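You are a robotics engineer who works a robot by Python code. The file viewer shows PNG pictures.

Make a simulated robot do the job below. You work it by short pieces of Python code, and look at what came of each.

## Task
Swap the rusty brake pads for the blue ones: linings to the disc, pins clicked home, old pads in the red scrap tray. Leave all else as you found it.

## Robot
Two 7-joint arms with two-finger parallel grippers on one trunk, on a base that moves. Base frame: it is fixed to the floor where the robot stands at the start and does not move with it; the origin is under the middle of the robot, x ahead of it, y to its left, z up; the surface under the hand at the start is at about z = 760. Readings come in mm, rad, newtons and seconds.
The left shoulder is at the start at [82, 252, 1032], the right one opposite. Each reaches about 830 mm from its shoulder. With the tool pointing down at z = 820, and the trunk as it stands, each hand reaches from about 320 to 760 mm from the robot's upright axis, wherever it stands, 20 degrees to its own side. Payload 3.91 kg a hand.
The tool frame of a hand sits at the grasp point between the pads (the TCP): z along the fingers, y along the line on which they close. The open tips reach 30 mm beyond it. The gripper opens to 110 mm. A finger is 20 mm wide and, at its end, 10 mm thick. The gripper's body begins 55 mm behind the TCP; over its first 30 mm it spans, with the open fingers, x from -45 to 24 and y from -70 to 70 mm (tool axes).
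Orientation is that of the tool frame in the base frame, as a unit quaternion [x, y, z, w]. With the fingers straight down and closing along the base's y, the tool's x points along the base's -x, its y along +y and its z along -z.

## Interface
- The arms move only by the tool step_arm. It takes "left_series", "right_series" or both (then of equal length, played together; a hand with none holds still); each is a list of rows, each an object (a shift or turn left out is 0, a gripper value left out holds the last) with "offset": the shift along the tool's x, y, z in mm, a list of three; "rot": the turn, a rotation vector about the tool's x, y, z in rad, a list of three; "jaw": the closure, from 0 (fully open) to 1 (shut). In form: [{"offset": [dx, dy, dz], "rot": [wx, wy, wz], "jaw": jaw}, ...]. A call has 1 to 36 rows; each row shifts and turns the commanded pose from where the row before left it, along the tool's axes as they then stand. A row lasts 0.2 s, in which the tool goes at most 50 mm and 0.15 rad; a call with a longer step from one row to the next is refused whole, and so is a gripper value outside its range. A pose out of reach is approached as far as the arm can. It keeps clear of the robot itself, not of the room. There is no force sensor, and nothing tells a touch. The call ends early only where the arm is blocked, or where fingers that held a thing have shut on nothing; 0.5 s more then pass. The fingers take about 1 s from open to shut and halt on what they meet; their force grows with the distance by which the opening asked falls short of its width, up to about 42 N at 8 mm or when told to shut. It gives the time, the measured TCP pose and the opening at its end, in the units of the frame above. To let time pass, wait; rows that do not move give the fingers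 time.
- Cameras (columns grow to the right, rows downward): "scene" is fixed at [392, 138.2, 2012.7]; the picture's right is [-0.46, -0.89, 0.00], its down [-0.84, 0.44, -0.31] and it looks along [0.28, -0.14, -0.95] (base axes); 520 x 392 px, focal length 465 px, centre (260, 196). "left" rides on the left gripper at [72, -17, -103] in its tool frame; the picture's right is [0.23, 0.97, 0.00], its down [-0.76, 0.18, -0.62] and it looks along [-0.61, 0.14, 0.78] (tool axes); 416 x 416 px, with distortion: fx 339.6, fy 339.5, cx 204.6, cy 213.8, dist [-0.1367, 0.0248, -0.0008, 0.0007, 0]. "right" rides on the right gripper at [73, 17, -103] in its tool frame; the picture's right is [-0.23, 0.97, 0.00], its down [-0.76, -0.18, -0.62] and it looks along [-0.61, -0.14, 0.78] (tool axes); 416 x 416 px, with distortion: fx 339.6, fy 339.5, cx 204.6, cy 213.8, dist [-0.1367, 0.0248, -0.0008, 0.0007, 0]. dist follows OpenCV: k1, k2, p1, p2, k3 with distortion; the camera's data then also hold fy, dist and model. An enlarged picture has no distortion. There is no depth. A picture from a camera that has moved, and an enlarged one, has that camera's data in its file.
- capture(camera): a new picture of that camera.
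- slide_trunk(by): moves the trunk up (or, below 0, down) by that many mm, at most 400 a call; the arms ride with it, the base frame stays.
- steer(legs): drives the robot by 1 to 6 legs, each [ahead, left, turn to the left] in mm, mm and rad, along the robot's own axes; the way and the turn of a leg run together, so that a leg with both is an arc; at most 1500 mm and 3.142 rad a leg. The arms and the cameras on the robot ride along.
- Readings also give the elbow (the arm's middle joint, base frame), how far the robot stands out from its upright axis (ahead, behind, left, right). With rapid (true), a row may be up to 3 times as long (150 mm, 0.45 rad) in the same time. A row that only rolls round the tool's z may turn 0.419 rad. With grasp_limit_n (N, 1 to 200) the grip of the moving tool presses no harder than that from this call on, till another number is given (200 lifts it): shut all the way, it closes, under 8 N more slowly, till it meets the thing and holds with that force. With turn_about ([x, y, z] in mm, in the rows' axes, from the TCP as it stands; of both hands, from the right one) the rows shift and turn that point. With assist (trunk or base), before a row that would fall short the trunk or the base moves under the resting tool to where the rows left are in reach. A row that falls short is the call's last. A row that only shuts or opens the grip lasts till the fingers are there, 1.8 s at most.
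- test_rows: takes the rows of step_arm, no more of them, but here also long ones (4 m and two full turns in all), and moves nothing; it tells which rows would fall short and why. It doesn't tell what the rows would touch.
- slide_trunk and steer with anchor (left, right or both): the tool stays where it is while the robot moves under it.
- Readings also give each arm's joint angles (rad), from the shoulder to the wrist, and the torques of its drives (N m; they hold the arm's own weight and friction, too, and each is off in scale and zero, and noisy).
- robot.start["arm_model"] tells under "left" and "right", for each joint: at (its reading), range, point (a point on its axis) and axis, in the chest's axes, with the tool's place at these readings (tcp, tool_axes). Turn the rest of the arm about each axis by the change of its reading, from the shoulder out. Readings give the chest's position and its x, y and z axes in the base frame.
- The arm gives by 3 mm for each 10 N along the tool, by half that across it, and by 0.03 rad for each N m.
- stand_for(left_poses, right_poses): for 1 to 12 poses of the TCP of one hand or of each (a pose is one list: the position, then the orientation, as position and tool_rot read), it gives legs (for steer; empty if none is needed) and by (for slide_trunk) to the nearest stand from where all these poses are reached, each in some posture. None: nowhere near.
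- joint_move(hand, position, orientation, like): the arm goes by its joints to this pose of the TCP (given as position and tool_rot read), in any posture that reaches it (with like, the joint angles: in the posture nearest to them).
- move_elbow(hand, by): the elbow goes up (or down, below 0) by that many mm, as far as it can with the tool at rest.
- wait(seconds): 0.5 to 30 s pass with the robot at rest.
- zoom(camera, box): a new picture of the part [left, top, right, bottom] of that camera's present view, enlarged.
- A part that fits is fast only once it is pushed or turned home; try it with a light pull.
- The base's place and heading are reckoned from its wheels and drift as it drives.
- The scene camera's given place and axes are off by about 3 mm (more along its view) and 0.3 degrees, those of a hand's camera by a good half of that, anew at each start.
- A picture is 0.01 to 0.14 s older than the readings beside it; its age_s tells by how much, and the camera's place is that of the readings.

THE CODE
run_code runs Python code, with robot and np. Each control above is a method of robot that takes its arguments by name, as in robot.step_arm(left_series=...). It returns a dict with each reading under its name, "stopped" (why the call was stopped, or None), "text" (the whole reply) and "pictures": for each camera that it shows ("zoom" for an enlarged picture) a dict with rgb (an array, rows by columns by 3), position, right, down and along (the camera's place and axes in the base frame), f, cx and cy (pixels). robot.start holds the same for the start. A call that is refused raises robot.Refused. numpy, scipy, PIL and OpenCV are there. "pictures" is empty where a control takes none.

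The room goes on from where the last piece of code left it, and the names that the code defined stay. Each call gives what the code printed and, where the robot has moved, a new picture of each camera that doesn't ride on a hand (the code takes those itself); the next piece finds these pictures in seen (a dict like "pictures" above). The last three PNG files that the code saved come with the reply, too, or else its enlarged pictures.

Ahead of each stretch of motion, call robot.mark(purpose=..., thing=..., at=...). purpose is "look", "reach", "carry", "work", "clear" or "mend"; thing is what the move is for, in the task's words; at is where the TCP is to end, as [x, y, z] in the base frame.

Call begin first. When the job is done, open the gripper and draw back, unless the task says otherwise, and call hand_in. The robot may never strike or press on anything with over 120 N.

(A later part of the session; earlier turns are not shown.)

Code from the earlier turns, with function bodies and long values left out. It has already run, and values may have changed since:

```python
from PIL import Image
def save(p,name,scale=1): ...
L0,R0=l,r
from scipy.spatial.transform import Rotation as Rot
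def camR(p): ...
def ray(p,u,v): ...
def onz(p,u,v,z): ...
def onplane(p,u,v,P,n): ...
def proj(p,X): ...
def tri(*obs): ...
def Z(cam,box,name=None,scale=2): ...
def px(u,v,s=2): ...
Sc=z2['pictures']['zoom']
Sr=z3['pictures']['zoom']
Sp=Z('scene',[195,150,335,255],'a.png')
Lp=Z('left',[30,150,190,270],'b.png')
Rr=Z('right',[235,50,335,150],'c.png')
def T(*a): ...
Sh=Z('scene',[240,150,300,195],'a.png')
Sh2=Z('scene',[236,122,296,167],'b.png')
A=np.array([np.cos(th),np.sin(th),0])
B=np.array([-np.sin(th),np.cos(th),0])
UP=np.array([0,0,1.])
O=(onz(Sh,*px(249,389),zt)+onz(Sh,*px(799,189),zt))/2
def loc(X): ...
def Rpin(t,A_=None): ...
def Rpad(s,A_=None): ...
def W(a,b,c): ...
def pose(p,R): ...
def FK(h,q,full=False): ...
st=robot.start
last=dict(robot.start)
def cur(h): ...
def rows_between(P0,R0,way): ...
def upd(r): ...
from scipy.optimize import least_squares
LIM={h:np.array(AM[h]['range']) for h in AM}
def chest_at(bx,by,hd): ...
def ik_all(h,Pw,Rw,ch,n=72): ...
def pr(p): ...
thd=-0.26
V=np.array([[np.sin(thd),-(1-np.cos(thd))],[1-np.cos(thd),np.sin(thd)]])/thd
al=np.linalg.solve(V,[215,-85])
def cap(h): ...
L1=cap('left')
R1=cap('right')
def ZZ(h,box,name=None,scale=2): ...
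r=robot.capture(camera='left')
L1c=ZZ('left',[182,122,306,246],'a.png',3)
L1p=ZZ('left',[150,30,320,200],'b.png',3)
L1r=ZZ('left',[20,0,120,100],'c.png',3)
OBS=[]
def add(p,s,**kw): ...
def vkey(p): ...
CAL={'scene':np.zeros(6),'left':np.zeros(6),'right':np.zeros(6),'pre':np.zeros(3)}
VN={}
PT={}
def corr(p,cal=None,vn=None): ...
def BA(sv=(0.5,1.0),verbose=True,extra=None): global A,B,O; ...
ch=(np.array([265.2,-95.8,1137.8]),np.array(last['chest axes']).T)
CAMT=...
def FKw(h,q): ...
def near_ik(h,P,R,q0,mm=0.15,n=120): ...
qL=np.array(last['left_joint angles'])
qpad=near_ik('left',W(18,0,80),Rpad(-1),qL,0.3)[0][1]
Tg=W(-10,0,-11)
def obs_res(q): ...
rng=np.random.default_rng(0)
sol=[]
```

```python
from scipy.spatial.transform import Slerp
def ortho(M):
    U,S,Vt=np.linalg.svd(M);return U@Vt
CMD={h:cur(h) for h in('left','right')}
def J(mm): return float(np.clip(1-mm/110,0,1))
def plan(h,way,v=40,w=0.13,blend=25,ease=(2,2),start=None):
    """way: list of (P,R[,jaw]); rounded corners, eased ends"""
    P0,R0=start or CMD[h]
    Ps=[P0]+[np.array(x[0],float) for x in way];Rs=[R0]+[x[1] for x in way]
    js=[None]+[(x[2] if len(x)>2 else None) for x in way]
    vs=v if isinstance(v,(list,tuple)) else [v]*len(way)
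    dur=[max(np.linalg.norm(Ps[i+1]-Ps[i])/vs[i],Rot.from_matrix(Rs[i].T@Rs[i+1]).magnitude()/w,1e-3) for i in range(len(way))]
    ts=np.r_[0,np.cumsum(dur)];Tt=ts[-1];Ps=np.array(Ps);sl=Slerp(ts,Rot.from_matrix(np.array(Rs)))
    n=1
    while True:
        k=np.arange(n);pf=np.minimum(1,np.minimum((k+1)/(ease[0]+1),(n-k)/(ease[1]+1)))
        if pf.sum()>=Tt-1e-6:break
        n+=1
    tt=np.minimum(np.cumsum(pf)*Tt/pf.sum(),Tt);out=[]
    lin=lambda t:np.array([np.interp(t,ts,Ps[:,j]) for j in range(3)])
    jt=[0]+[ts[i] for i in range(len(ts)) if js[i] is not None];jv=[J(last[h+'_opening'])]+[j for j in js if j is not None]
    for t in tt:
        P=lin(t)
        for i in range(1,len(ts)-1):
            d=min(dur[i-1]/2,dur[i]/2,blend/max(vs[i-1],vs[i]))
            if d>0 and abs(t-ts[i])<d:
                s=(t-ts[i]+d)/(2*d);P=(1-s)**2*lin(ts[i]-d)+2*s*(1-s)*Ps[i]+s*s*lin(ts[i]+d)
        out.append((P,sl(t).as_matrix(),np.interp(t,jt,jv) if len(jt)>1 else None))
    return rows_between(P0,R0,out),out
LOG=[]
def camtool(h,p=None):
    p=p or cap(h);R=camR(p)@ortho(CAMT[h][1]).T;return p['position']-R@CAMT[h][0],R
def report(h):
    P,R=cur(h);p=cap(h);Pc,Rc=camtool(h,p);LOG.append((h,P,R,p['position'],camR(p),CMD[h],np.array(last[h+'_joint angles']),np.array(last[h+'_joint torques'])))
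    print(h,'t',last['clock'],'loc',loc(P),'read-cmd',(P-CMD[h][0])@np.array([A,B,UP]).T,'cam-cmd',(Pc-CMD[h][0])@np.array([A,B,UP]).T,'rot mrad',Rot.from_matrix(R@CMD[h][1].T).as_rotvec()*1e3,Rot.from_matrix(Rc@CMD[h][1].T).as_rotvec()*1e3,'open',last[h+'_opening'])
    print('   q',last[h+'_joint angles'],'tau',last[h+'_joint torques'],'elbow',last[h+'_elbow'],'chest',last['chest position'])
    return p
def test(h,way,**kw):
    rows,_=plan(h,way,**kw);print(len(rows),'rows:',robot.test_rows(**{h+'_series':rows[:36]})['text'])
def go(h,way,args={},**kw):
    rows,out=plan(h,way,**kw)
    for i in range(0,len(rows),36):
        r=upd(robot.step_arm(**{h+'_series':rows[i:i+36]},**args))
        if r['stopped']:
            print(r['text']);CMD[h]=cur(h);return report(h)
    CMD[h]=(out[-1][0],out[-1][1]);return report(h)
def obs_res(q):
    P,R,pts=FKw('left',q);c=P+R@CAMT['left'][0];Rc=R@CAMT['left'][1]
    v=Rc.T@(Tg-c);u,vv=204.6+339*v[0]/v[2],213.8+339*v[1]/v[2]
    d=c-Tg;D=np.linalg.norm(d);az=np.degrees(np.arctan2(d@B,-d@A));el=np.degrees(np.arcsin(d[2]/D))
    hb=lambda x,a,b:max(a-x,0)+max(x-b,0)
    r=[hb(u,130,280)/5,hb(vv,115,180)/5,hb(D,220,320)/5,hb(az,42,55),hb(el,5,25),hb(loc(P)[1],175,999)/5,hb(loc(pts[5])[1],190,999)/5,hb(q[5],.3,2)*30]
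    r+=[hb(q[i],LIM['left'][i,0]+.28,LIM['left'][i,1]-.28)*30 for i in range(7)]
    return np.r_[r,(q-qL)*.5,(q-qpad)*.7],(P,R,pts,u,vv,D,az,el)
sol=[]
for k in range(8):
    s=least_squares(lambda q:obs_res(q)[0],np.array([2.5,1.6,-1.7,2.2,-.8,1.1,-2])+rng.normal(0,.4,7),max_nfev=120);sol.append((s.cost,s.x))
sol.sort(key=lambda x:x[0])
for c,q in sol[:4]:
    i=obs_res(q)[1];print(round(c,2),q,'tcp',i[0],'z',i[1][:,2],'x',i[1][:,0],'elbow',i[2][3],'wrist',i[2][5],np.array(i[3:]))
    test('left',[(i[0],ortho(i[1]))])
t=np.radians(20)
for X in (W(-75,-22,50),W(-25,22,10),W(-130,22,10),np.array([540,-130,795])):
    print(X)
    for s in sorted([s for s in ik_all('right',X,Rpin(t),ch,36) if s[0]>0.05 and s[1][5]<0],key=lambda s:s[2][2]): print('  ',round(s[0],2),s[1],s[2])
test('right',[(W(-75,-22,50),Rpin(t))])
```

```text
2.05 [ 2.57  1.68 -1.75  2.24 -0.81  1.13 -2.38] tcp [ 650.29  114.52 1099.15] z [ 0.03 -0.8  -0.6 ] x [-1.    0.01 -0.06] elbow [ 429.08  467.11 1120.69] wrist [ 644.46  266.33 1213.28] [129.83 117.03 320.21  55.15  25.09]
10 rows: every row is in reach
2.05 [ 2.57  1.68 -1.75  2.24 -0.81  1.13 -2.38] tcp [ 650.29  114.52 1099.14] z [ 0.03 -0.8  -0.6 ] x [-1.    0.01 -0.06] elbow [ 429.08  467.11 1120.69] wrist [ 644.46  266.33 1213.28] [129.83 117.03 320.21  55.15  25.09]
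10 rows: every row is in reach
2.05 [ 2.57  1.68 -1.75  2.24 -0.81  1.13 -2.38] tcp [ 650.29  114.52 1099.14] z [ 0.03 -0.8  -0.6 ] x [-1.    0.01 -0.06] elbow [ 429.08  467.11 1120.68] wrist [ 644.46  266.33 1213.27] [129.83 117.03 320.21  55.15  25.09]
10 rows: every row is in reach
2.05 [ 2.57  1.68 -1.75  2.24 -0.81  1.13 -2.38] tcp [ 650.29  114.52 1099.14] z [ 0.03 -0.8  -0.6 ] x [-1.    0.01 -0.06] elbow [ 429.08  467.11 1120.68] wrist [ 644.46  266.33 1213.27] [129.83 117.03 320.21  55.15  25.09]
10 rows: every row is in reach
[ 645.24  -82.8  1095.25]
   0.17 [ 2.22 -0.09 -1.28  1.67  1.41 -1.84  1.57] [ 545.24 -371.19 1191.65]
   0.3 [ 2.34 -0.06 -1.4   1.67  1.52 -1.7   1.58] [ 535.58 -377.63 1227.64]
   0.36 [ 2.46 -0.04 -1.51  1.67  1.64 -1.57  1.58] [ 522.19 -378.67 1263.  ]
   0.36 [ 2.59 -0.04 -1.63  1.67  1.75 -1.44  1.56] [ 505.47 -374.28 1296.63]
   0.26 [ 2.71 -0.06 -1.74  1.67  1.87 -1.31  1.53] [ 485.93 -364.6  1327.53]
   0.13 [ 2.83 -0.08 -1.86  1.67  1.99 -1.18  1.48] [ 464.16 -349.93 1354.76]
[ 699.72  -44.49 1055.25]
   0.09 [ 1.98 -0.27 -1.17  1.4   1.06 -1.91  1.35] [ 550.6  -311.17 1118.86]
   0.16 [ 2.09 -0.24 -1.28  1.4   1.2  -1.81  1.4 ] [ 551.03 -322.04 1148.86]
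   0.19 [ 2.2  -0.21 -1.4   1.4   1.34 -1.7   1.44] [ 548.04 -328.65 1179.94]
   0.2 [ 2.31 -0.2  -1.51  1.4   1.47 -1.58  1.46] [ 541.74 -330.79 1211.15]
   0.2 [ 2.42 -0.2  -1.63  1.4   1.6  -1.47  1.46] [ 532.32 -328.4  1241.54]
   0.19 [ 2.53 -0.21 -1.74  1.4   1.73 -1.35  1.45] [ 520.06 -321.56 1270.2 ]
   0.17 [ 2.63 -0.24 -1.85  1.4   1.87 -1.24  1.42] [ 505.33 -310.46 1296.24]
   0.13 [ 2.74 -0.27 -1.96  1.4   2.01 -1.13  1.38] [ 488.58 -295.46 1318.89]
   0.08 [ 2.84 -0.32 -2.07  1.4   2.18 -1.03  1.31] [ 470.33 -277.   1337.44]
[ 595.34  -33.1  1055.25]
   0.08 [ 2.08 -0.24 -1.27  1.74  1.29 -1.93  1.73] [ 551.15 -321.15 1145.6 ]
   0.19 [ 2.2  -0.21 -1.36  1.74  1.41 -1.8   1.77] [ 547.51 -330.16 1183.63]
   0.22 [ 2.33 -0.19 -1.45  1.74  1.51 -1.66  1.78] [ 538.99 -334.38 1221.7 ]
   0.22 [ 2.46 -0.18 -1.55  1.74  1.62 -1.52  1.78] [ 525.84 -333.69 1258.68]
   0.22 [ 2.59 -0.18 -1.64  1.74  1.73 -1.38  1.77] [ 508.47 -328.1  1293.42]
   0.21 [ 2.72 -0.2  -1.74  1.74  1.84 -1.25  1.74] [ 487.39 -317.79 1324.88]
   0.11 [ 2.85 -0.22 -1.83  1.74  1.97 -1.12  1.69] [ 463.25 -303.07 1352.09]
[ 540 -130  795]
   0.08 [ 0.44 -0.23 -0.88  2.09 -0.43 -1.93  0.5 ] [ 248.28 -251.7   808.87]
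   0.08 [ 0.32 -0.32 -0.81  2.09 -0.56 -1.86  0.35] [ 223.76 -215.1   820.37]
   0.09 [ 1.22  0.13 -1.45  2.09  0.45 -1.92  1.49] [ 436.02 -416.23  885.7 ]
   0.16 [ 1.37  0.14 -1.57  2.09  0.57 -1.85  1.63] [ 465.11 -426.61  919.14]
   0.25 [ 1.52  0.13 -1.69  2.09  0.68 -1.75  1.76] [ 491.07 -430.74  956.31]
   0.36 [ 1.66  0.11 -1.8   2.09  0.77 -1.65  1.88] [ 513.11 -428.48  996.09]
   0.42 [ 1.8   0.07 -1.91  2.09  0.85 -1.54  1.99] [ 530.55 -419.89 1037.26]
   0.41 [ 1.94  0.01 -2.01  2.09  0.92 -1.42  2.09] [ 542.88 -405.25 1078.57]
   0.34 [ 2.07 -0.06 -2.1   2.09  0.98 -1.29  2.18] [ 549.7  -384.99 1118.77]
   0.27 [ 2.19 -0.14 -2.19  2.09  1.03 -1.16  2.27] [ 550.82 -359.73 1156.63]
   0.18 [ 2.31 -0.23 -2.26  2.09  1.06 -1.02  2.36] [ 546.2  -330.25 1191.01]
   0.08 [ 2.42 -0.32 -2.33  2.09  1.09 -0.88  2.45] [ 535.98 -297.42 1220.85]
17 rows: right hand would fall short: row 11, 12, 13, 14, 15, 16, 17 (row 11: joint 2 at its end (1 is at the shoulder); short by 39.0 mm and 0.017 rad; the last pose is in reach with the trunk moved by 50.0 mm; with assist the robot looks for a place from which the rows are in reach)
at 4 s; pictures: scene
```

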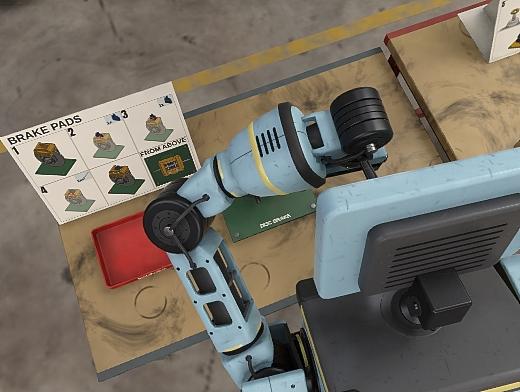

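```python
i=obs_res(sol[0][1])[1];POBS,ROBS=i[0],ortho(i[1])
robot.mark(purpose='clear',thing='pins',at=[float(x) for x in POBS])
L2=go('left',[(POBS,ROBS)])
L2c=None
print(proj(L2,[W(0,0,0),W(0,70,0),W(0,-70,0),W(80,0,0),W(-110,0,0)]))
save(L2,'a.png',2)
test('right',[(W(-75,-22,50),Rpin(t))])
for X,R in ((W(58,0,140),Rpad(1)),(W(58,0,140),Rpad(-1)),(W(18,0,140),Rpad(-1)),(W(18,0,40),Rpad(-1)),(W(-179,-279,-170),Rpad(-1)),(W(-119,-279,-170),Rpad(-1)),(W(-119,-279,-50),Rpad(-1))):
    s=[s for s in ik_all('left',X,R,ch,72) if s[1][5]>0][0];print(X,round(s[0],2),s[1],s[2],round(s[3]))
p=cap('right');print(p['position'],R1['position'],cur('right')[0])
```

```text
left t 6.5 loc [-91.98 175.63  52.95] read-cmd [-0.59  0.92 -0.95] cam-cmd [ 0.52  0.1  -1.11] rot mrad [-0.38  0.88 -2.93] [-0.6   0.35 -5.78] open 109.8
   q [1.913, 1.682, -1.155, 2.238, -0.756, 1.079, -2.45] tau [5.03, 2.49, 6.14, -0.85, 0.26, -0.37, -0.07] elbow [420.7, 470.5, 1142.5] chest [263.1, -95.3, 1139.4]
[[118.16 130.65]
 [156.07 178.39]
 [ 89.24  94.03]
 [113.47 194.65]
 [130.58   1.18]]
17 rows: right hand would fall short: row 11, 12, 13, 14, 15, 16, 17 (row 11: joint 2 at its end (1 is at the shoulder); short by 39.0 mm and 0.017 rad; another posture of the arm reaches the last pose; with assist the robot looks for a place from which the rows are in reach)
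[ 779.85  -75.36 1185.25] 0.27 [ 2.7   0.42 -1.85  1.31 -1.01  1.73  2.57] [ 622.97  182.83 1311.98] 545
[ 779.85  -75.36 1185.25] 0.27 [ 2.7   0.42 -1.85  1.31 -1.01  1.73 -0.57] [ 622.97  182.83 1311.98] 545
[ 740.08  -71.02 1185.25] 0.26 [ 2.68  0.49 -1.74  1.49 -1.03  1.75 -0.42] [ 622.88  205.9  1305.59] 512
[ 740.08  -71.02 1085.25] 0.42 [ 2.55  0.55 -1.81  1.68 -1.15  1.56 -0.35] [ 641.35  221.25 1265.06] 472
[ 513.99 -327.01  875.25] 0.17 [ 1.82 -0.23 -1.57  1.53 -1.79  1.62  0.33] [ 618.84  -36.81 1057.74] 503
[ 573.63 -333.51  875.25] 0.2 [ 1.87 -0.2  -1.57  1.38 -1.76  1.57  0.16] [ 626.37  -29.44 1069.72] 532
[ 573.63 -333.51  995.25] 0.2 [ 2.23 -0.2  -1.59  1.38 -1.39  1.55  0.16] [ 626.78  -29.48 1185.18] 531
[ 446.8 -571.5 1380.1] [ 446.3 -571.1 1380.2] [ 512.  -607.2 1275.6]
at 6 s; pictures: scene, a.png
```

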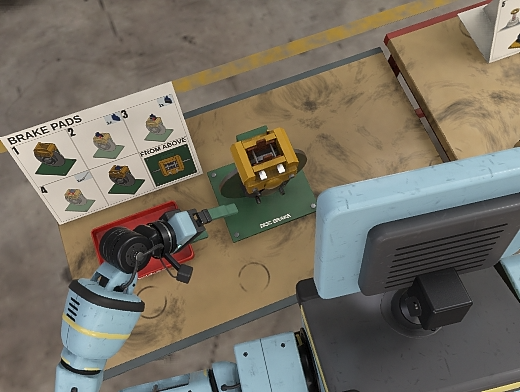

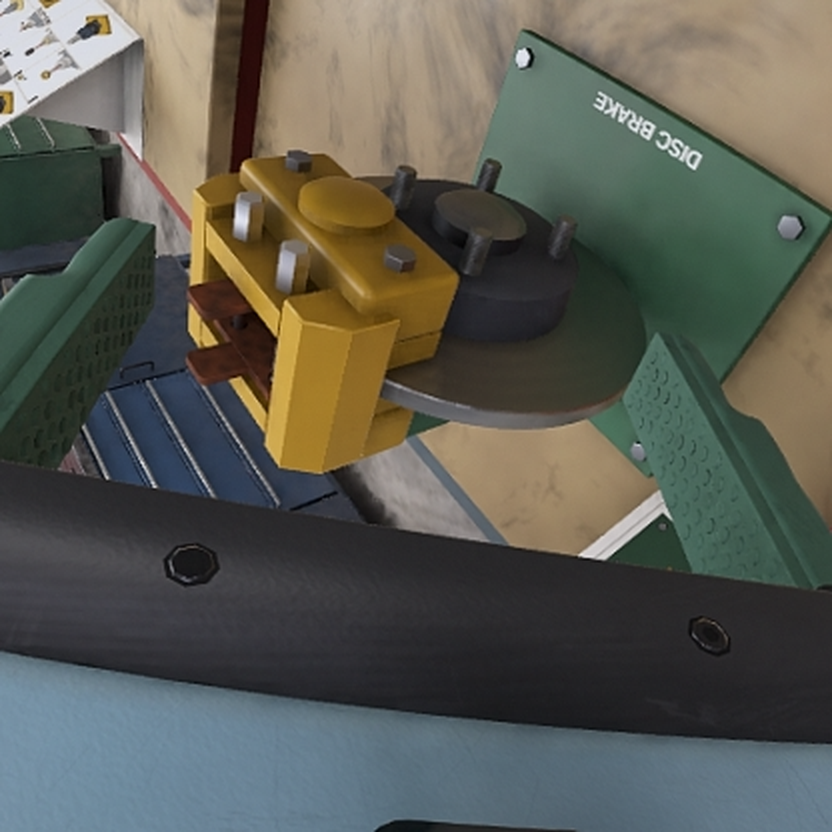

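```python
L2c=ZZ('left',[80,80,190,190],'a.png',3)
L2p=ZZ('left',[230,0,416,186],'b.png',3)
L2h=ZZ('left',[98,88,168,158],'c.png',3)
```

```text
at 6 s; pictures: a.png, b.png, c.png
```

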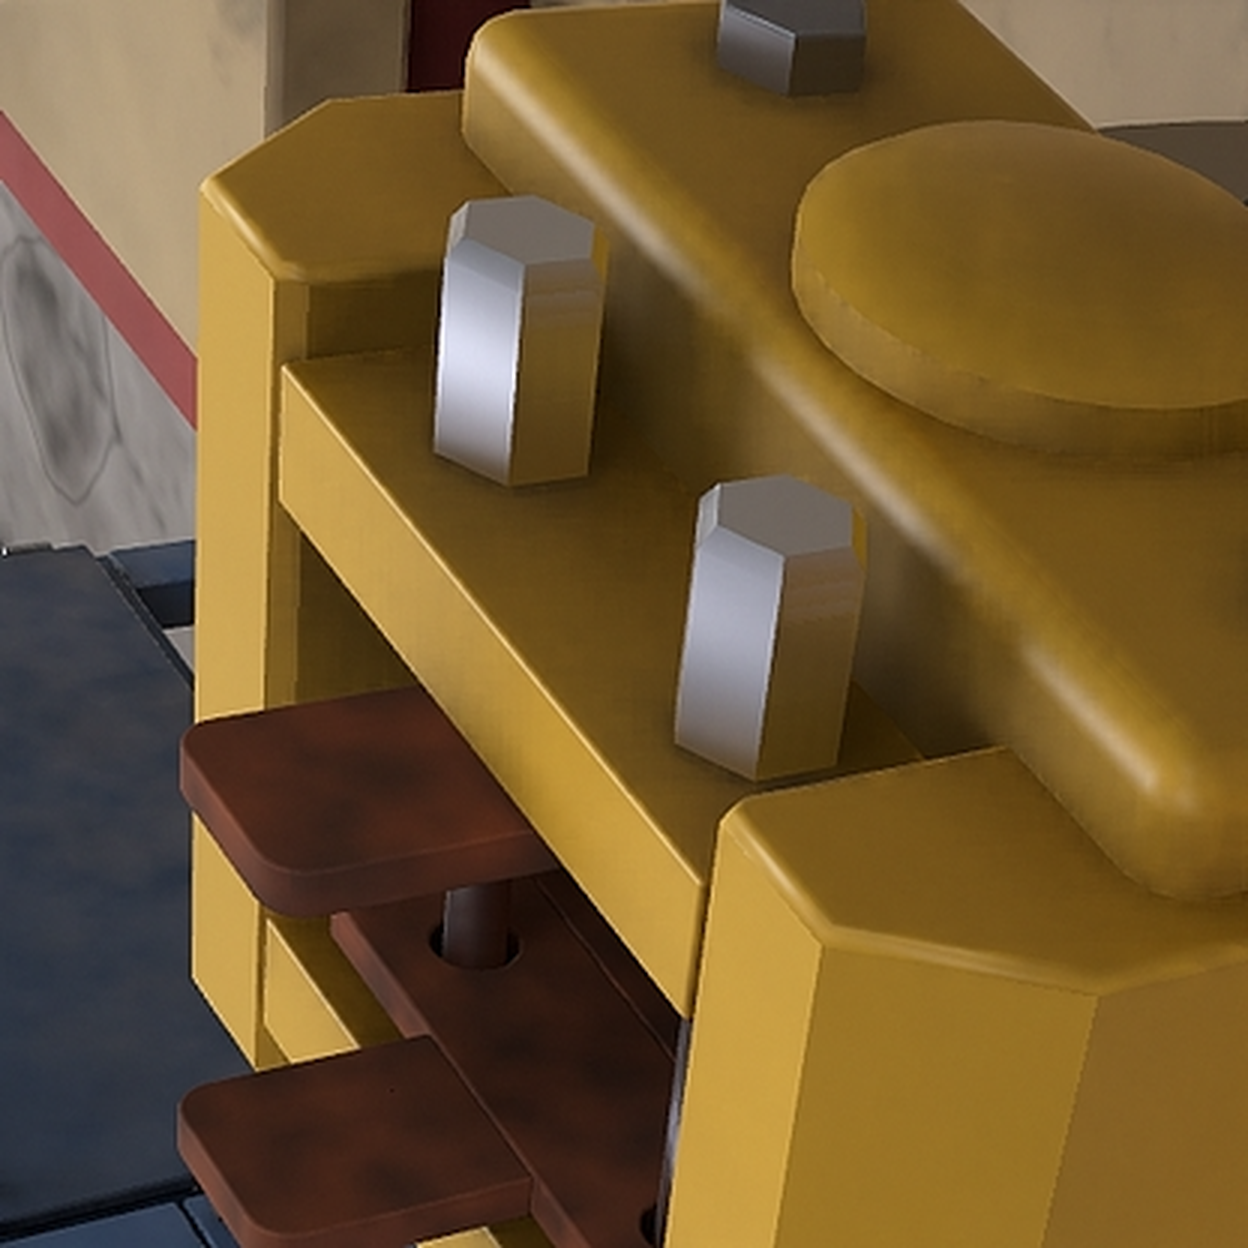

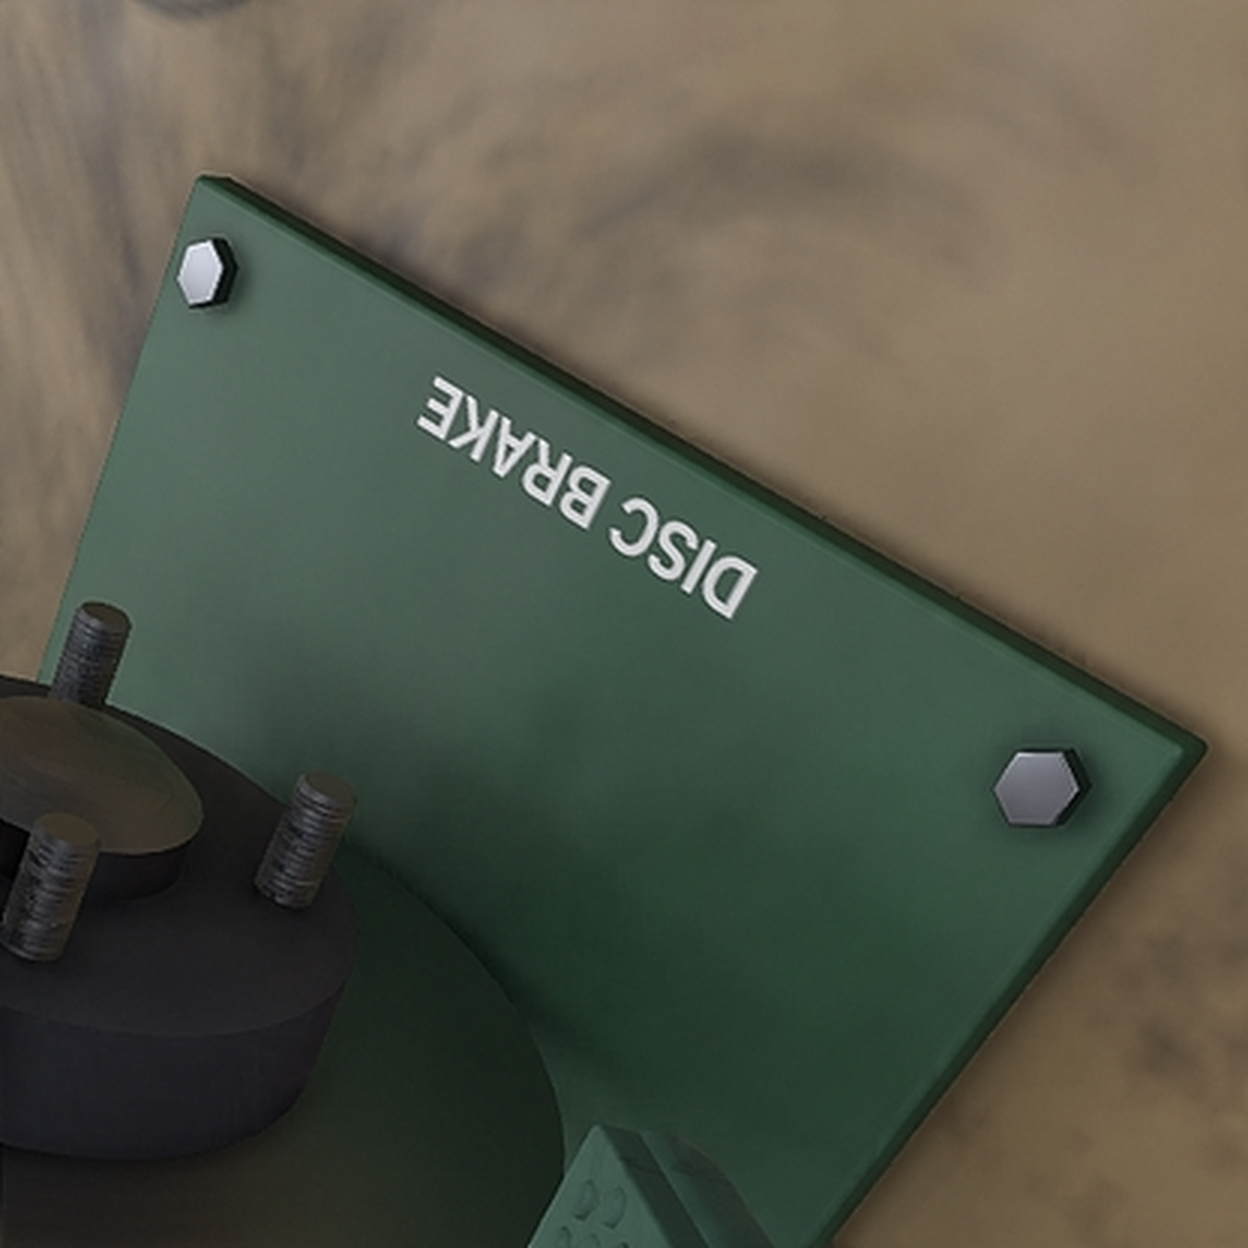

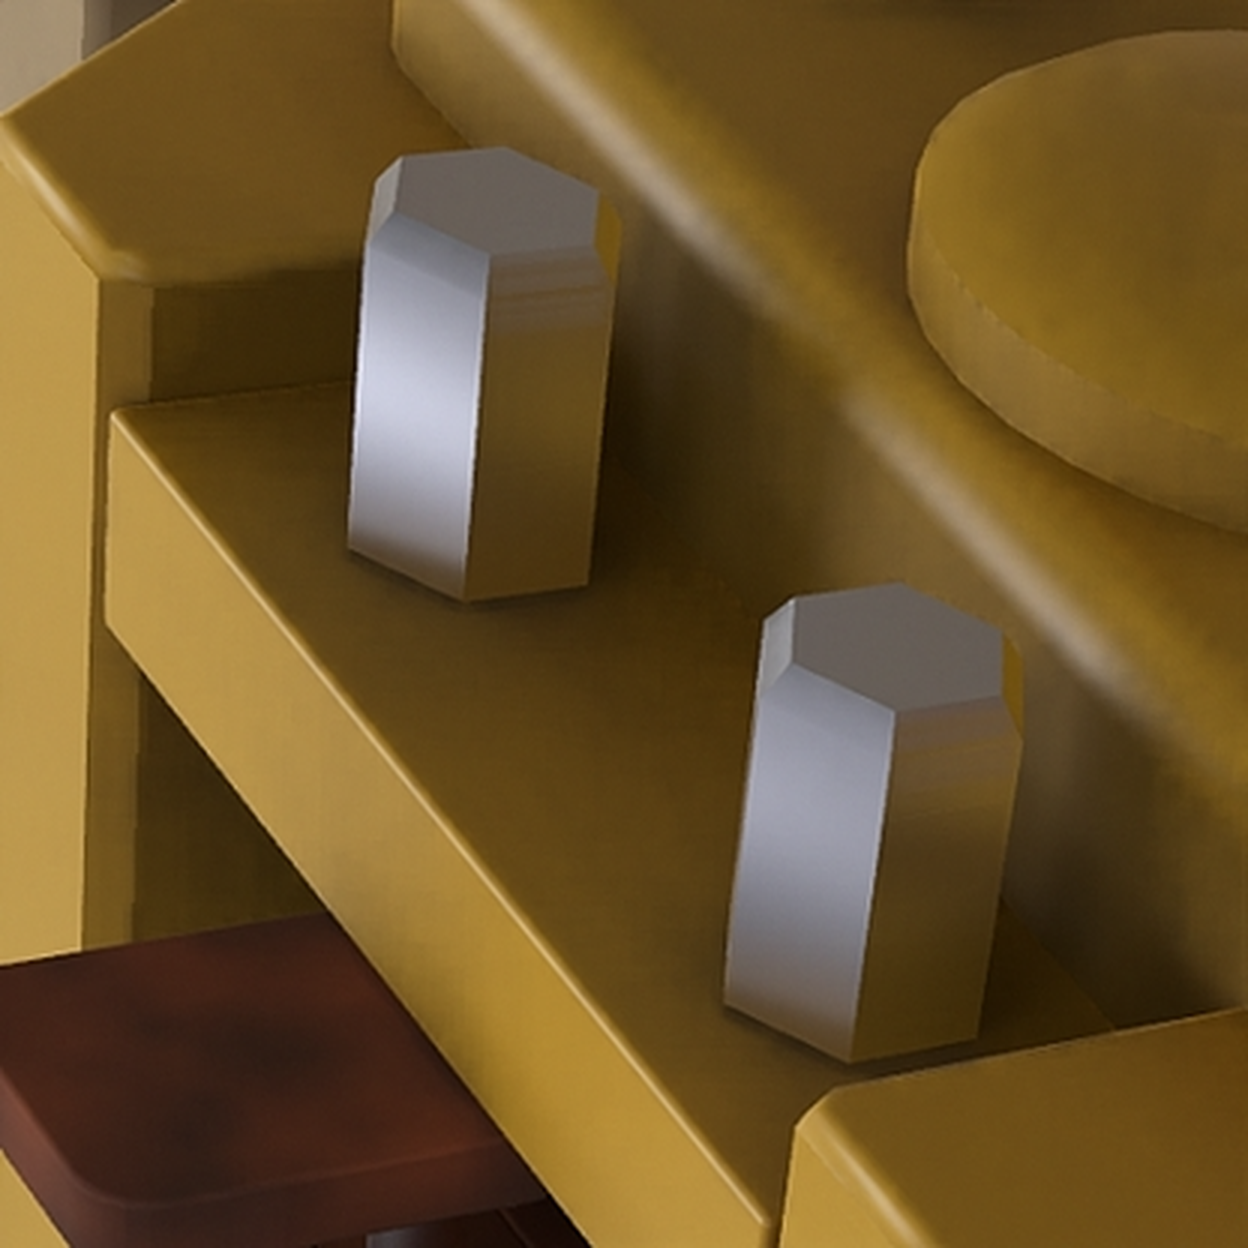

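```python
OBS[:]=[o for o in OBS if o[1] not in('rLf','rRf')]
add(L2h,3,hR=(498,201),hL=(898,647),rRb=(348,548),rLb=(724,1003))
add(L1c,3,hR=(484,379),hL=(857,406)); add(Sh,2,hL=(425,518),hR=(736,404))
add(L2c,3,fwFR=(284,367),fwBR=(280,503),fwFL=(700,882),fwBL=(684,1018),bwFR=(268,920))
add(L2p,3,boltFR=(201,273),boltFL=(1037,788),studL=(328,792),studR=(104,618))
BA()
Rf1=ZZ('right',[310,95,416,201],'a.png',3);Rf2=ZZ('right',[10,155,116,261],'b.png',3)
```

```text
scene [ 392.   138.2 2012.7] rms 0.47 []
scene [ 392.   138.2 2012.7] rms 0.23 []
scene [ 392.   138.2 2012.7] rms 0.38 []
left [ 287.7   44.2 1272.4] rms 0.3 []
scene [ 392.   138.2 2012.7] rms 0.33 []
right [ 346.3 -412.9 1279.5] rms 0.19 []
left [ 506.9 -113.9 1372.5] rms 0.45 [('rLb', [-1.2, 0.2])]
left [ 506.9 -113.9 1372.5] rms 0.28 []
left [ 506.9 -113.9 1372.5] rms 0.32 []
left [ 574.3  187.1 1168.9] rms 0.14 []
left [ 574.3  187.1 1168.9] rms 0.28 []
left [ 574.3  187.1 1168.9] rms 0.25 []
cost 33.18988730761583 {'scene': array([-1.61, -1.19, -3.44,  0.72,  7.24, -3.89]), 'left': array([-0.15,  0.63,  0.51, -1.  ,  2.25, -0.08]), 'right': array([-0.05, -0.84, -0.49,  0.58,  0.97, -0.36]), 'pre': array([-2.58,  0.26,  5.82])}
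sd [2.03 2.13 3.13 1.72 1.7  1.88 0.89 1.35 1.36 1.56 1.45 1.73 1.58 1.61 1.57 2.72 2.74 2.63 1.45 1.95 3.23]
[array([-0.02, -0.  ,  0.07,  0.09, -0.1 , -0.18]), array([-0.03,  0.28,  0.21, -0.88,  0.11, -0.07]), array([ 0.04, -0.22, -0.25,  0.65,  0.23,  0.24]), array([-0.  , -0.06, -0.04,  0.06,  0.11, -0.04])]
O [ 724.41  -68.44 1042.5 ] sd [1.71 0.95 0.88] yaw -6.102894203350887
{'boltFL': [-56.4, 113.7, -265.6], 'boltFR': [-56.7, -114.4, -265.6], 'bwBL': [74.7, 38.1, 0.0], 'bwBR': [74.8, -38.9, 0.0], 'bwFL': [61.3, 38.2, -0.0], 'bwFR': [61.4, -38.8, -0.0], 'fhL': [-120.7, -257.9, -212.3], 'fhR': [-120.9, -301.9, -212.2], 'fsL': [-120.8, -246.9, -203.6], 'fsR': [-120.6, -312.8, -203.7], 'fwBL': [13.7, 38.4, 0.0], 'fwBR': [13.7, -38.7, -0.0], 'fwFL': [-0.0, 38.5, 0.0], 'fwFR': [0.0, -38.5, -0.0], 'hL': [-20.3, 21.9, -14.0], 'hR': [-20.4, -22.0, -13.9], 'nhL': [-180.8, -257.8, -212.2], 'nhR': [-181.0, -301.8, -212.1], 'nsL': [-181.0, -247.0, -202.3], 'nsR': [-180.8, -312.5, -203.5], 'rLb': [-0.2, 21.7, -6.5], 'rRb': [-0.4, -22.0, -6.3], 'studL': [-19.0, 32.7, -181.1], 'studR': [-19.6, -33.7, -180.3]}
at 6 s; pictures: a.png, b.png
```

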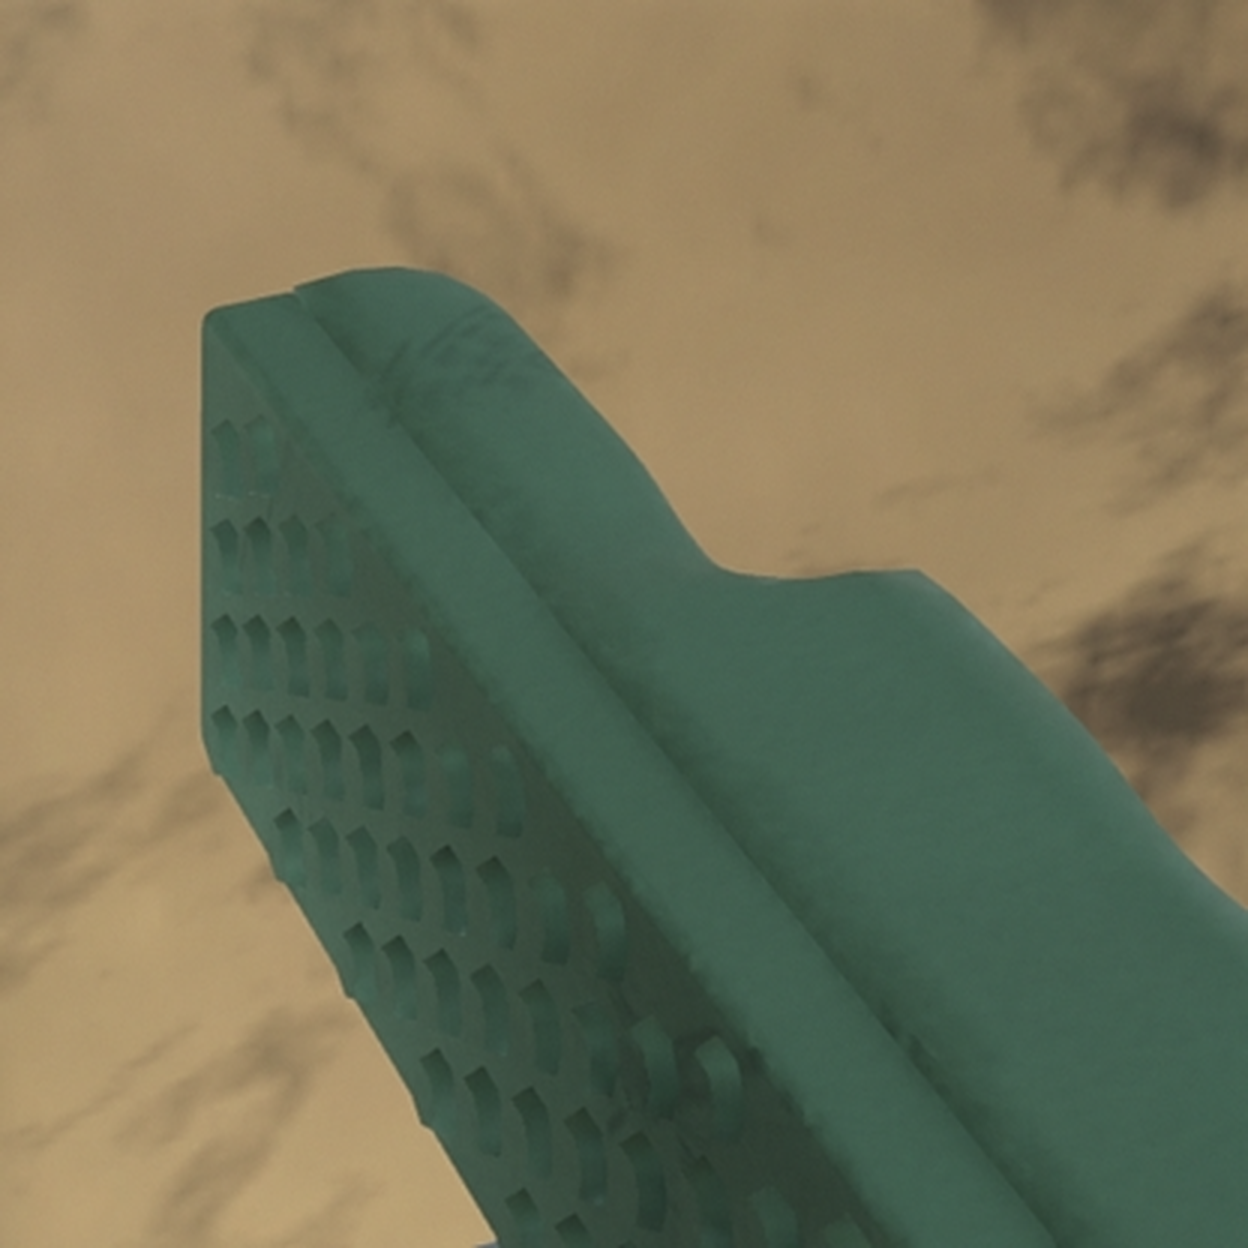

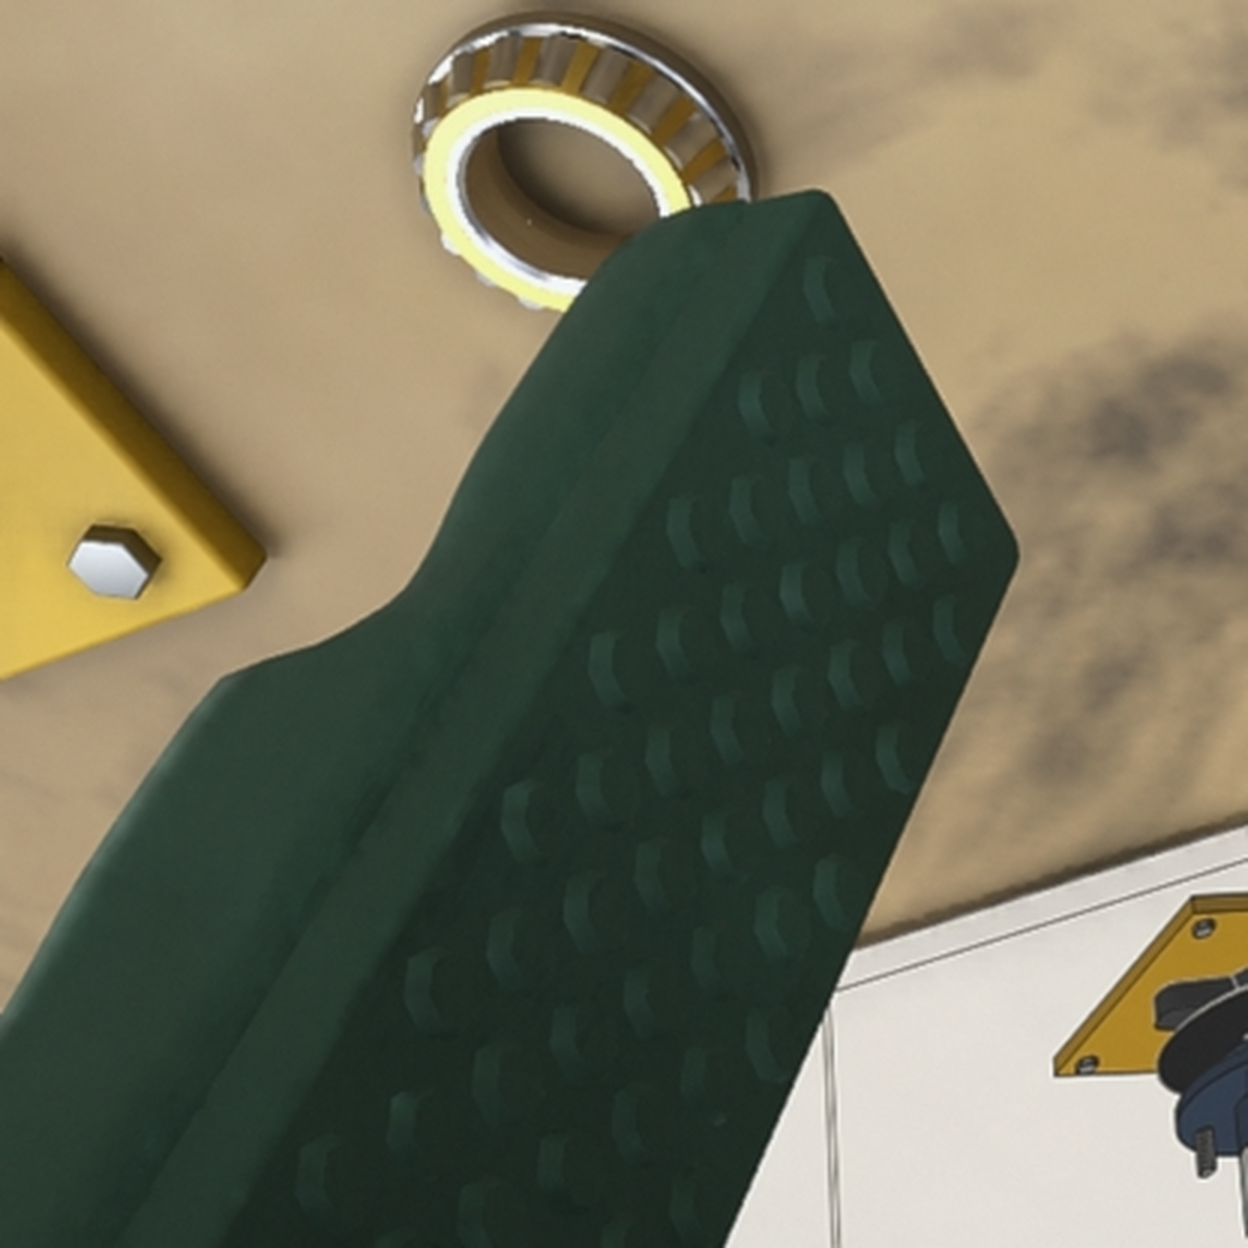

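```python
def intool(p,h=None):
    h=h or p['hand'];q={k:p[k] for k in('f','cx','cy','fy','dist','rgb') if k in p};R=ortho(CAMT[h][1])
    q.update(position=CAMT[h][0],right=R[:,0],down=R[:,1],along=R[:,2]);return q
for p,y,uvs in((Rf1,55,[(201,310),(202,745),(498,1240),(930,1240)]),(Rf2,-55,[(826,186),(1022,552),(725,1245),(225,1245)])):
    for uv in uvs: print(onplane(intool(p),*px(*uv,3),[0,y,0],[0,1,0]))
for uv in[(296,290),(400,268),(490,298),(715,565),(920,572),(1240,905)]: print(onplane(intool(Rf1),*px(*uv,3),[10,0,0],[1,0,0]))
Lf1=ZZ('left',[0,95,106,201],'a.png',3);Lf2=ZZ('left',[300,155,406,261],'b.png',3)
t=np.radians(18)
Pa=W(-80,-22,35)
s=near_ik('right',Pa,Rpin(t),np.array([2.35,-0.05,-1.45,1.67,1.55,-1.65,1.58]))[0];print(s)
robot.mark(purpose='reach',thing='right pin',at=[float(x) for x in W(-29,-22,9)])
r=upd(robot.joint_move(hand='right',position=pose(Pa,Rpin(t))[:3],orientation=pose(Pa,Rpin(t))[3:],like=[float(x) for x in s[1]]))
CMD['right']=(Pa,Rpin(t));R2=report('right');save(R2,'c.png',2)
```

```text
[ 8.37 55.   28.38]
[-11.12  55.    28.29]
[-10.89  55.    -6.93]
[  9.96  55.   -34.11]
[  9.84 -55.    25.54]
[ -9.1 -55.   25.4]
[ -9.13 -55.   -15.56]
[  9.59 -55.   -32.43]
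[10.   57.54 24.99]
[10.   61.34 24.98]
[10.   63.25 21.02]
[10.   62.81 -0.58]
[10.   67.81 -3.38]
[ 10.    67.57 -23.01]
(np.float64(0.34875683160547105), array([ 2.34, -0.05, -1.44,  1.68,  1.55, -1.66,  1.59]), array([ 535.88, -378.78, 1226.29]), np.float64(471.9642657087806))
right t 12.5 loc [-79.22 -22.01  35.4 ] read-cmd [ 0.78 -0.01  0.4 ] cam-cmd [ 0.59 -0.2   0.65] rot mrad [-2.73  2.46 -3.38] [-1.57  1.96 -3.42] open 110.0
   q [2.309, -0.059, -1.41, 1.67, 1.525, -1.695, 1.581] tau [10.69, 1.66, 6.53, -1.17, -0.35, 0.0, -0.05] elbow [540.4, -380.1, 1215.2] chest [263.9, -95.5, 1137.0]
at 12 s; pictures: scene, a.png, b.png, c.png
```

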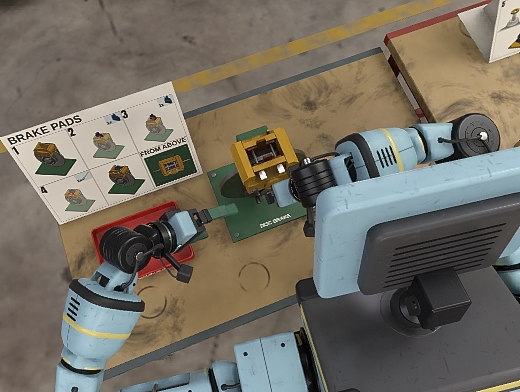

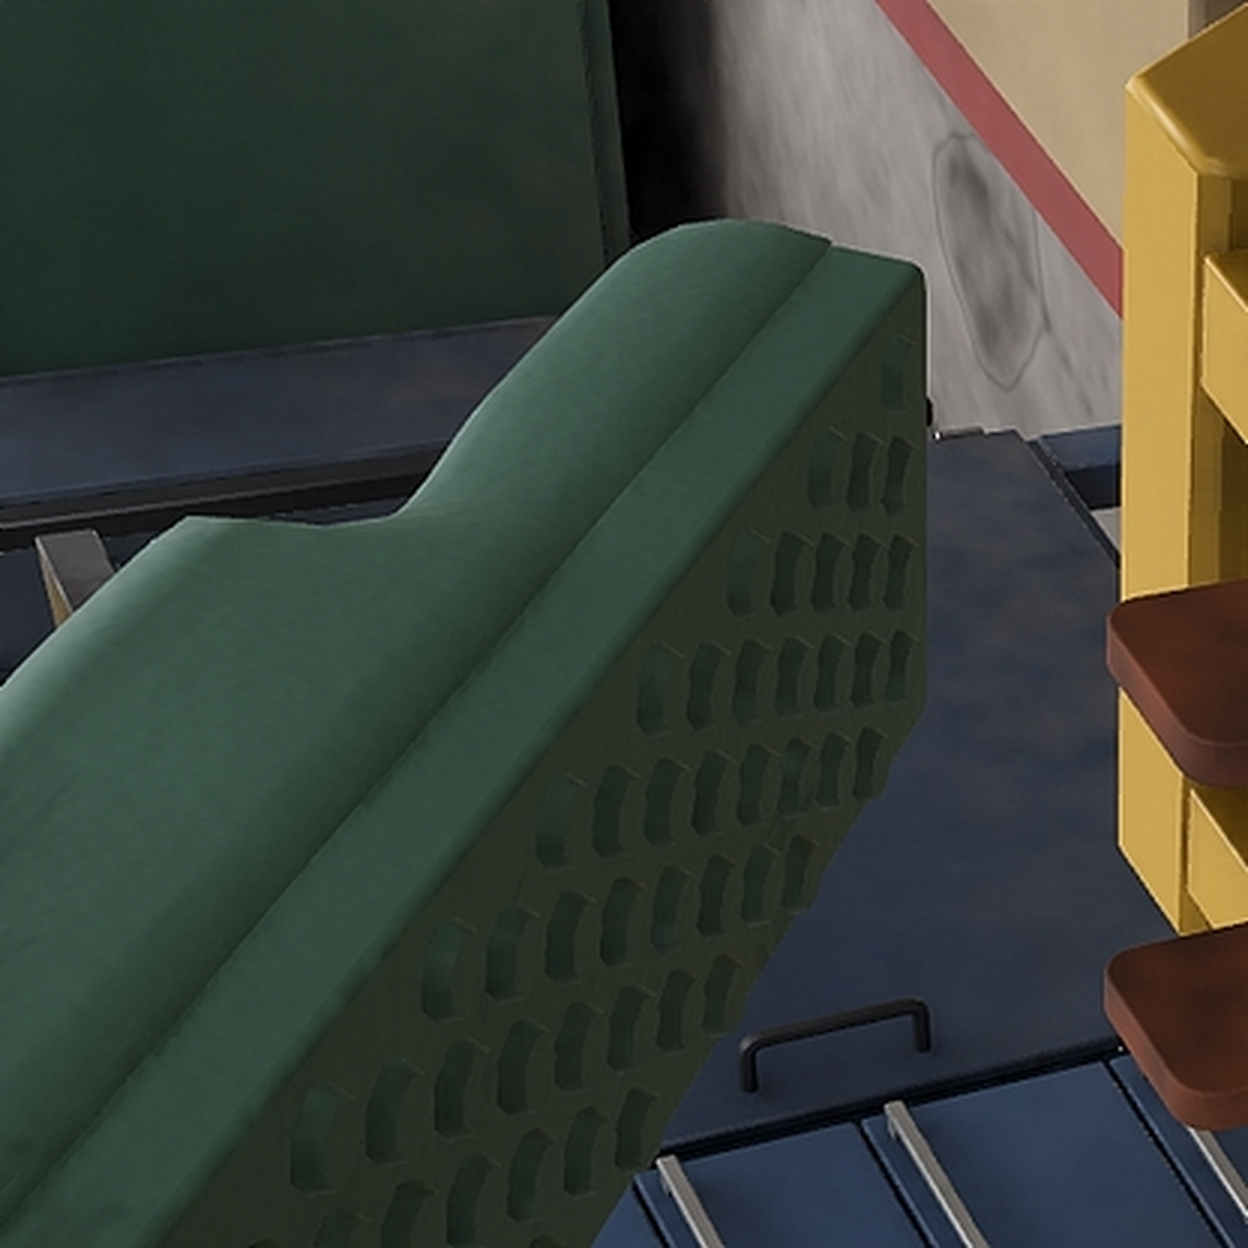

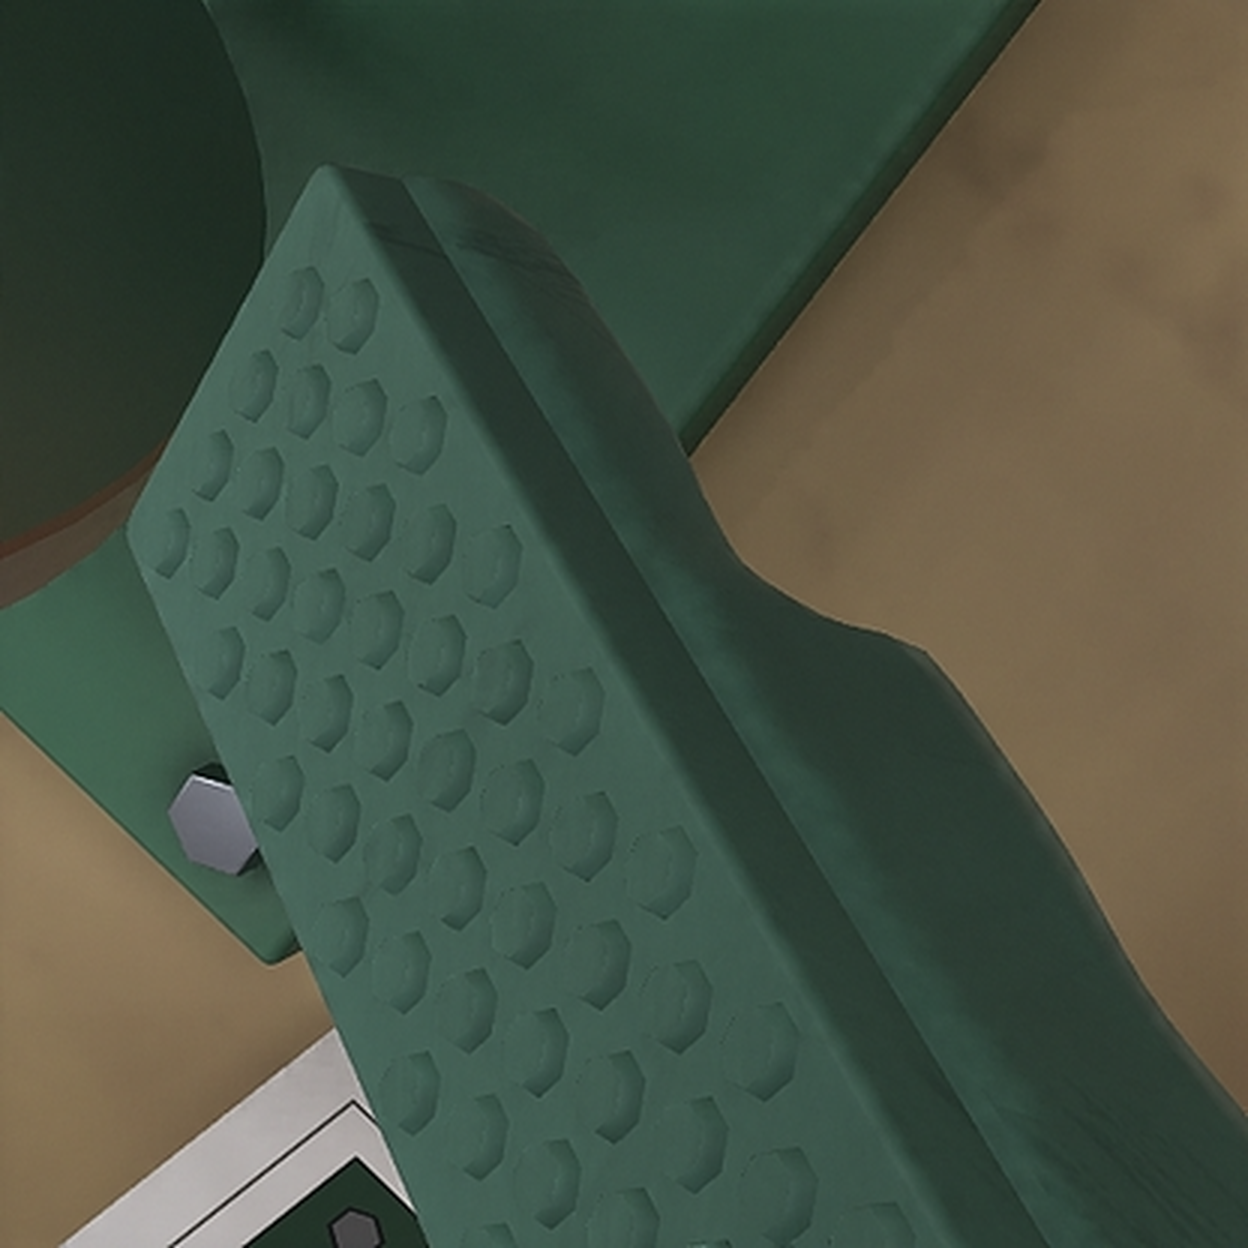

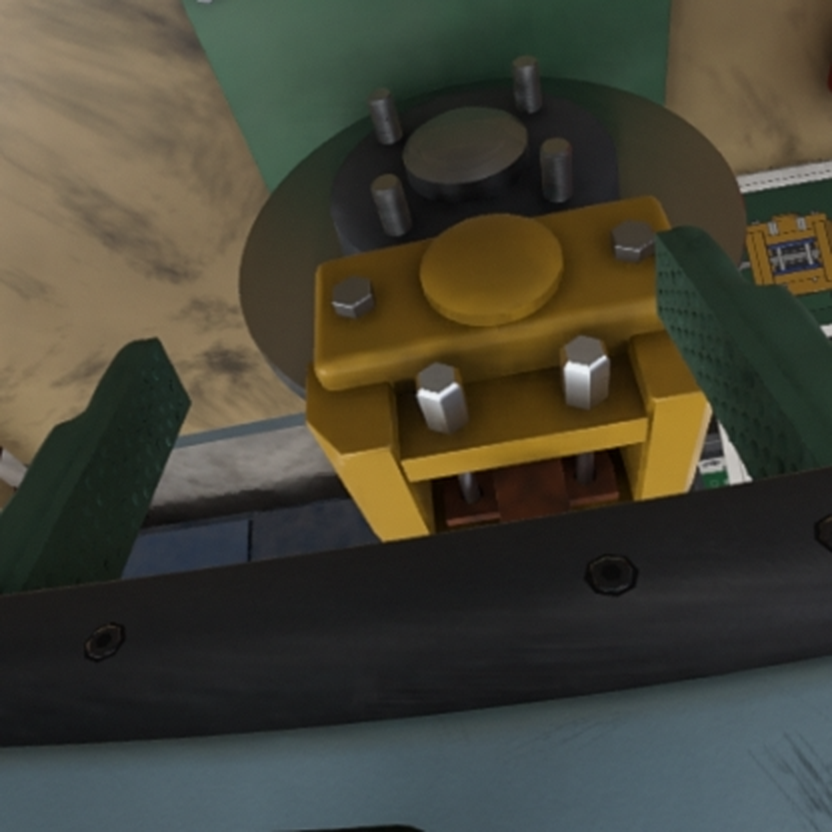

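```python
R2c=ZZ('right',[190,135,330,275],'a.png',3)
R2p=ZZ('right',[165,10,305,150],'b.png',3)
L3=cap('left')
L3f=ZZ('left',[50,0,190,140],'c.png',3)
print(L3['position'],L2['position'])
```

```text
[ 574.2  187.3 1169. ] [ 574.3  187.1 1168.9]
at 12 s; pictures: a.png, b.png, c.png
```

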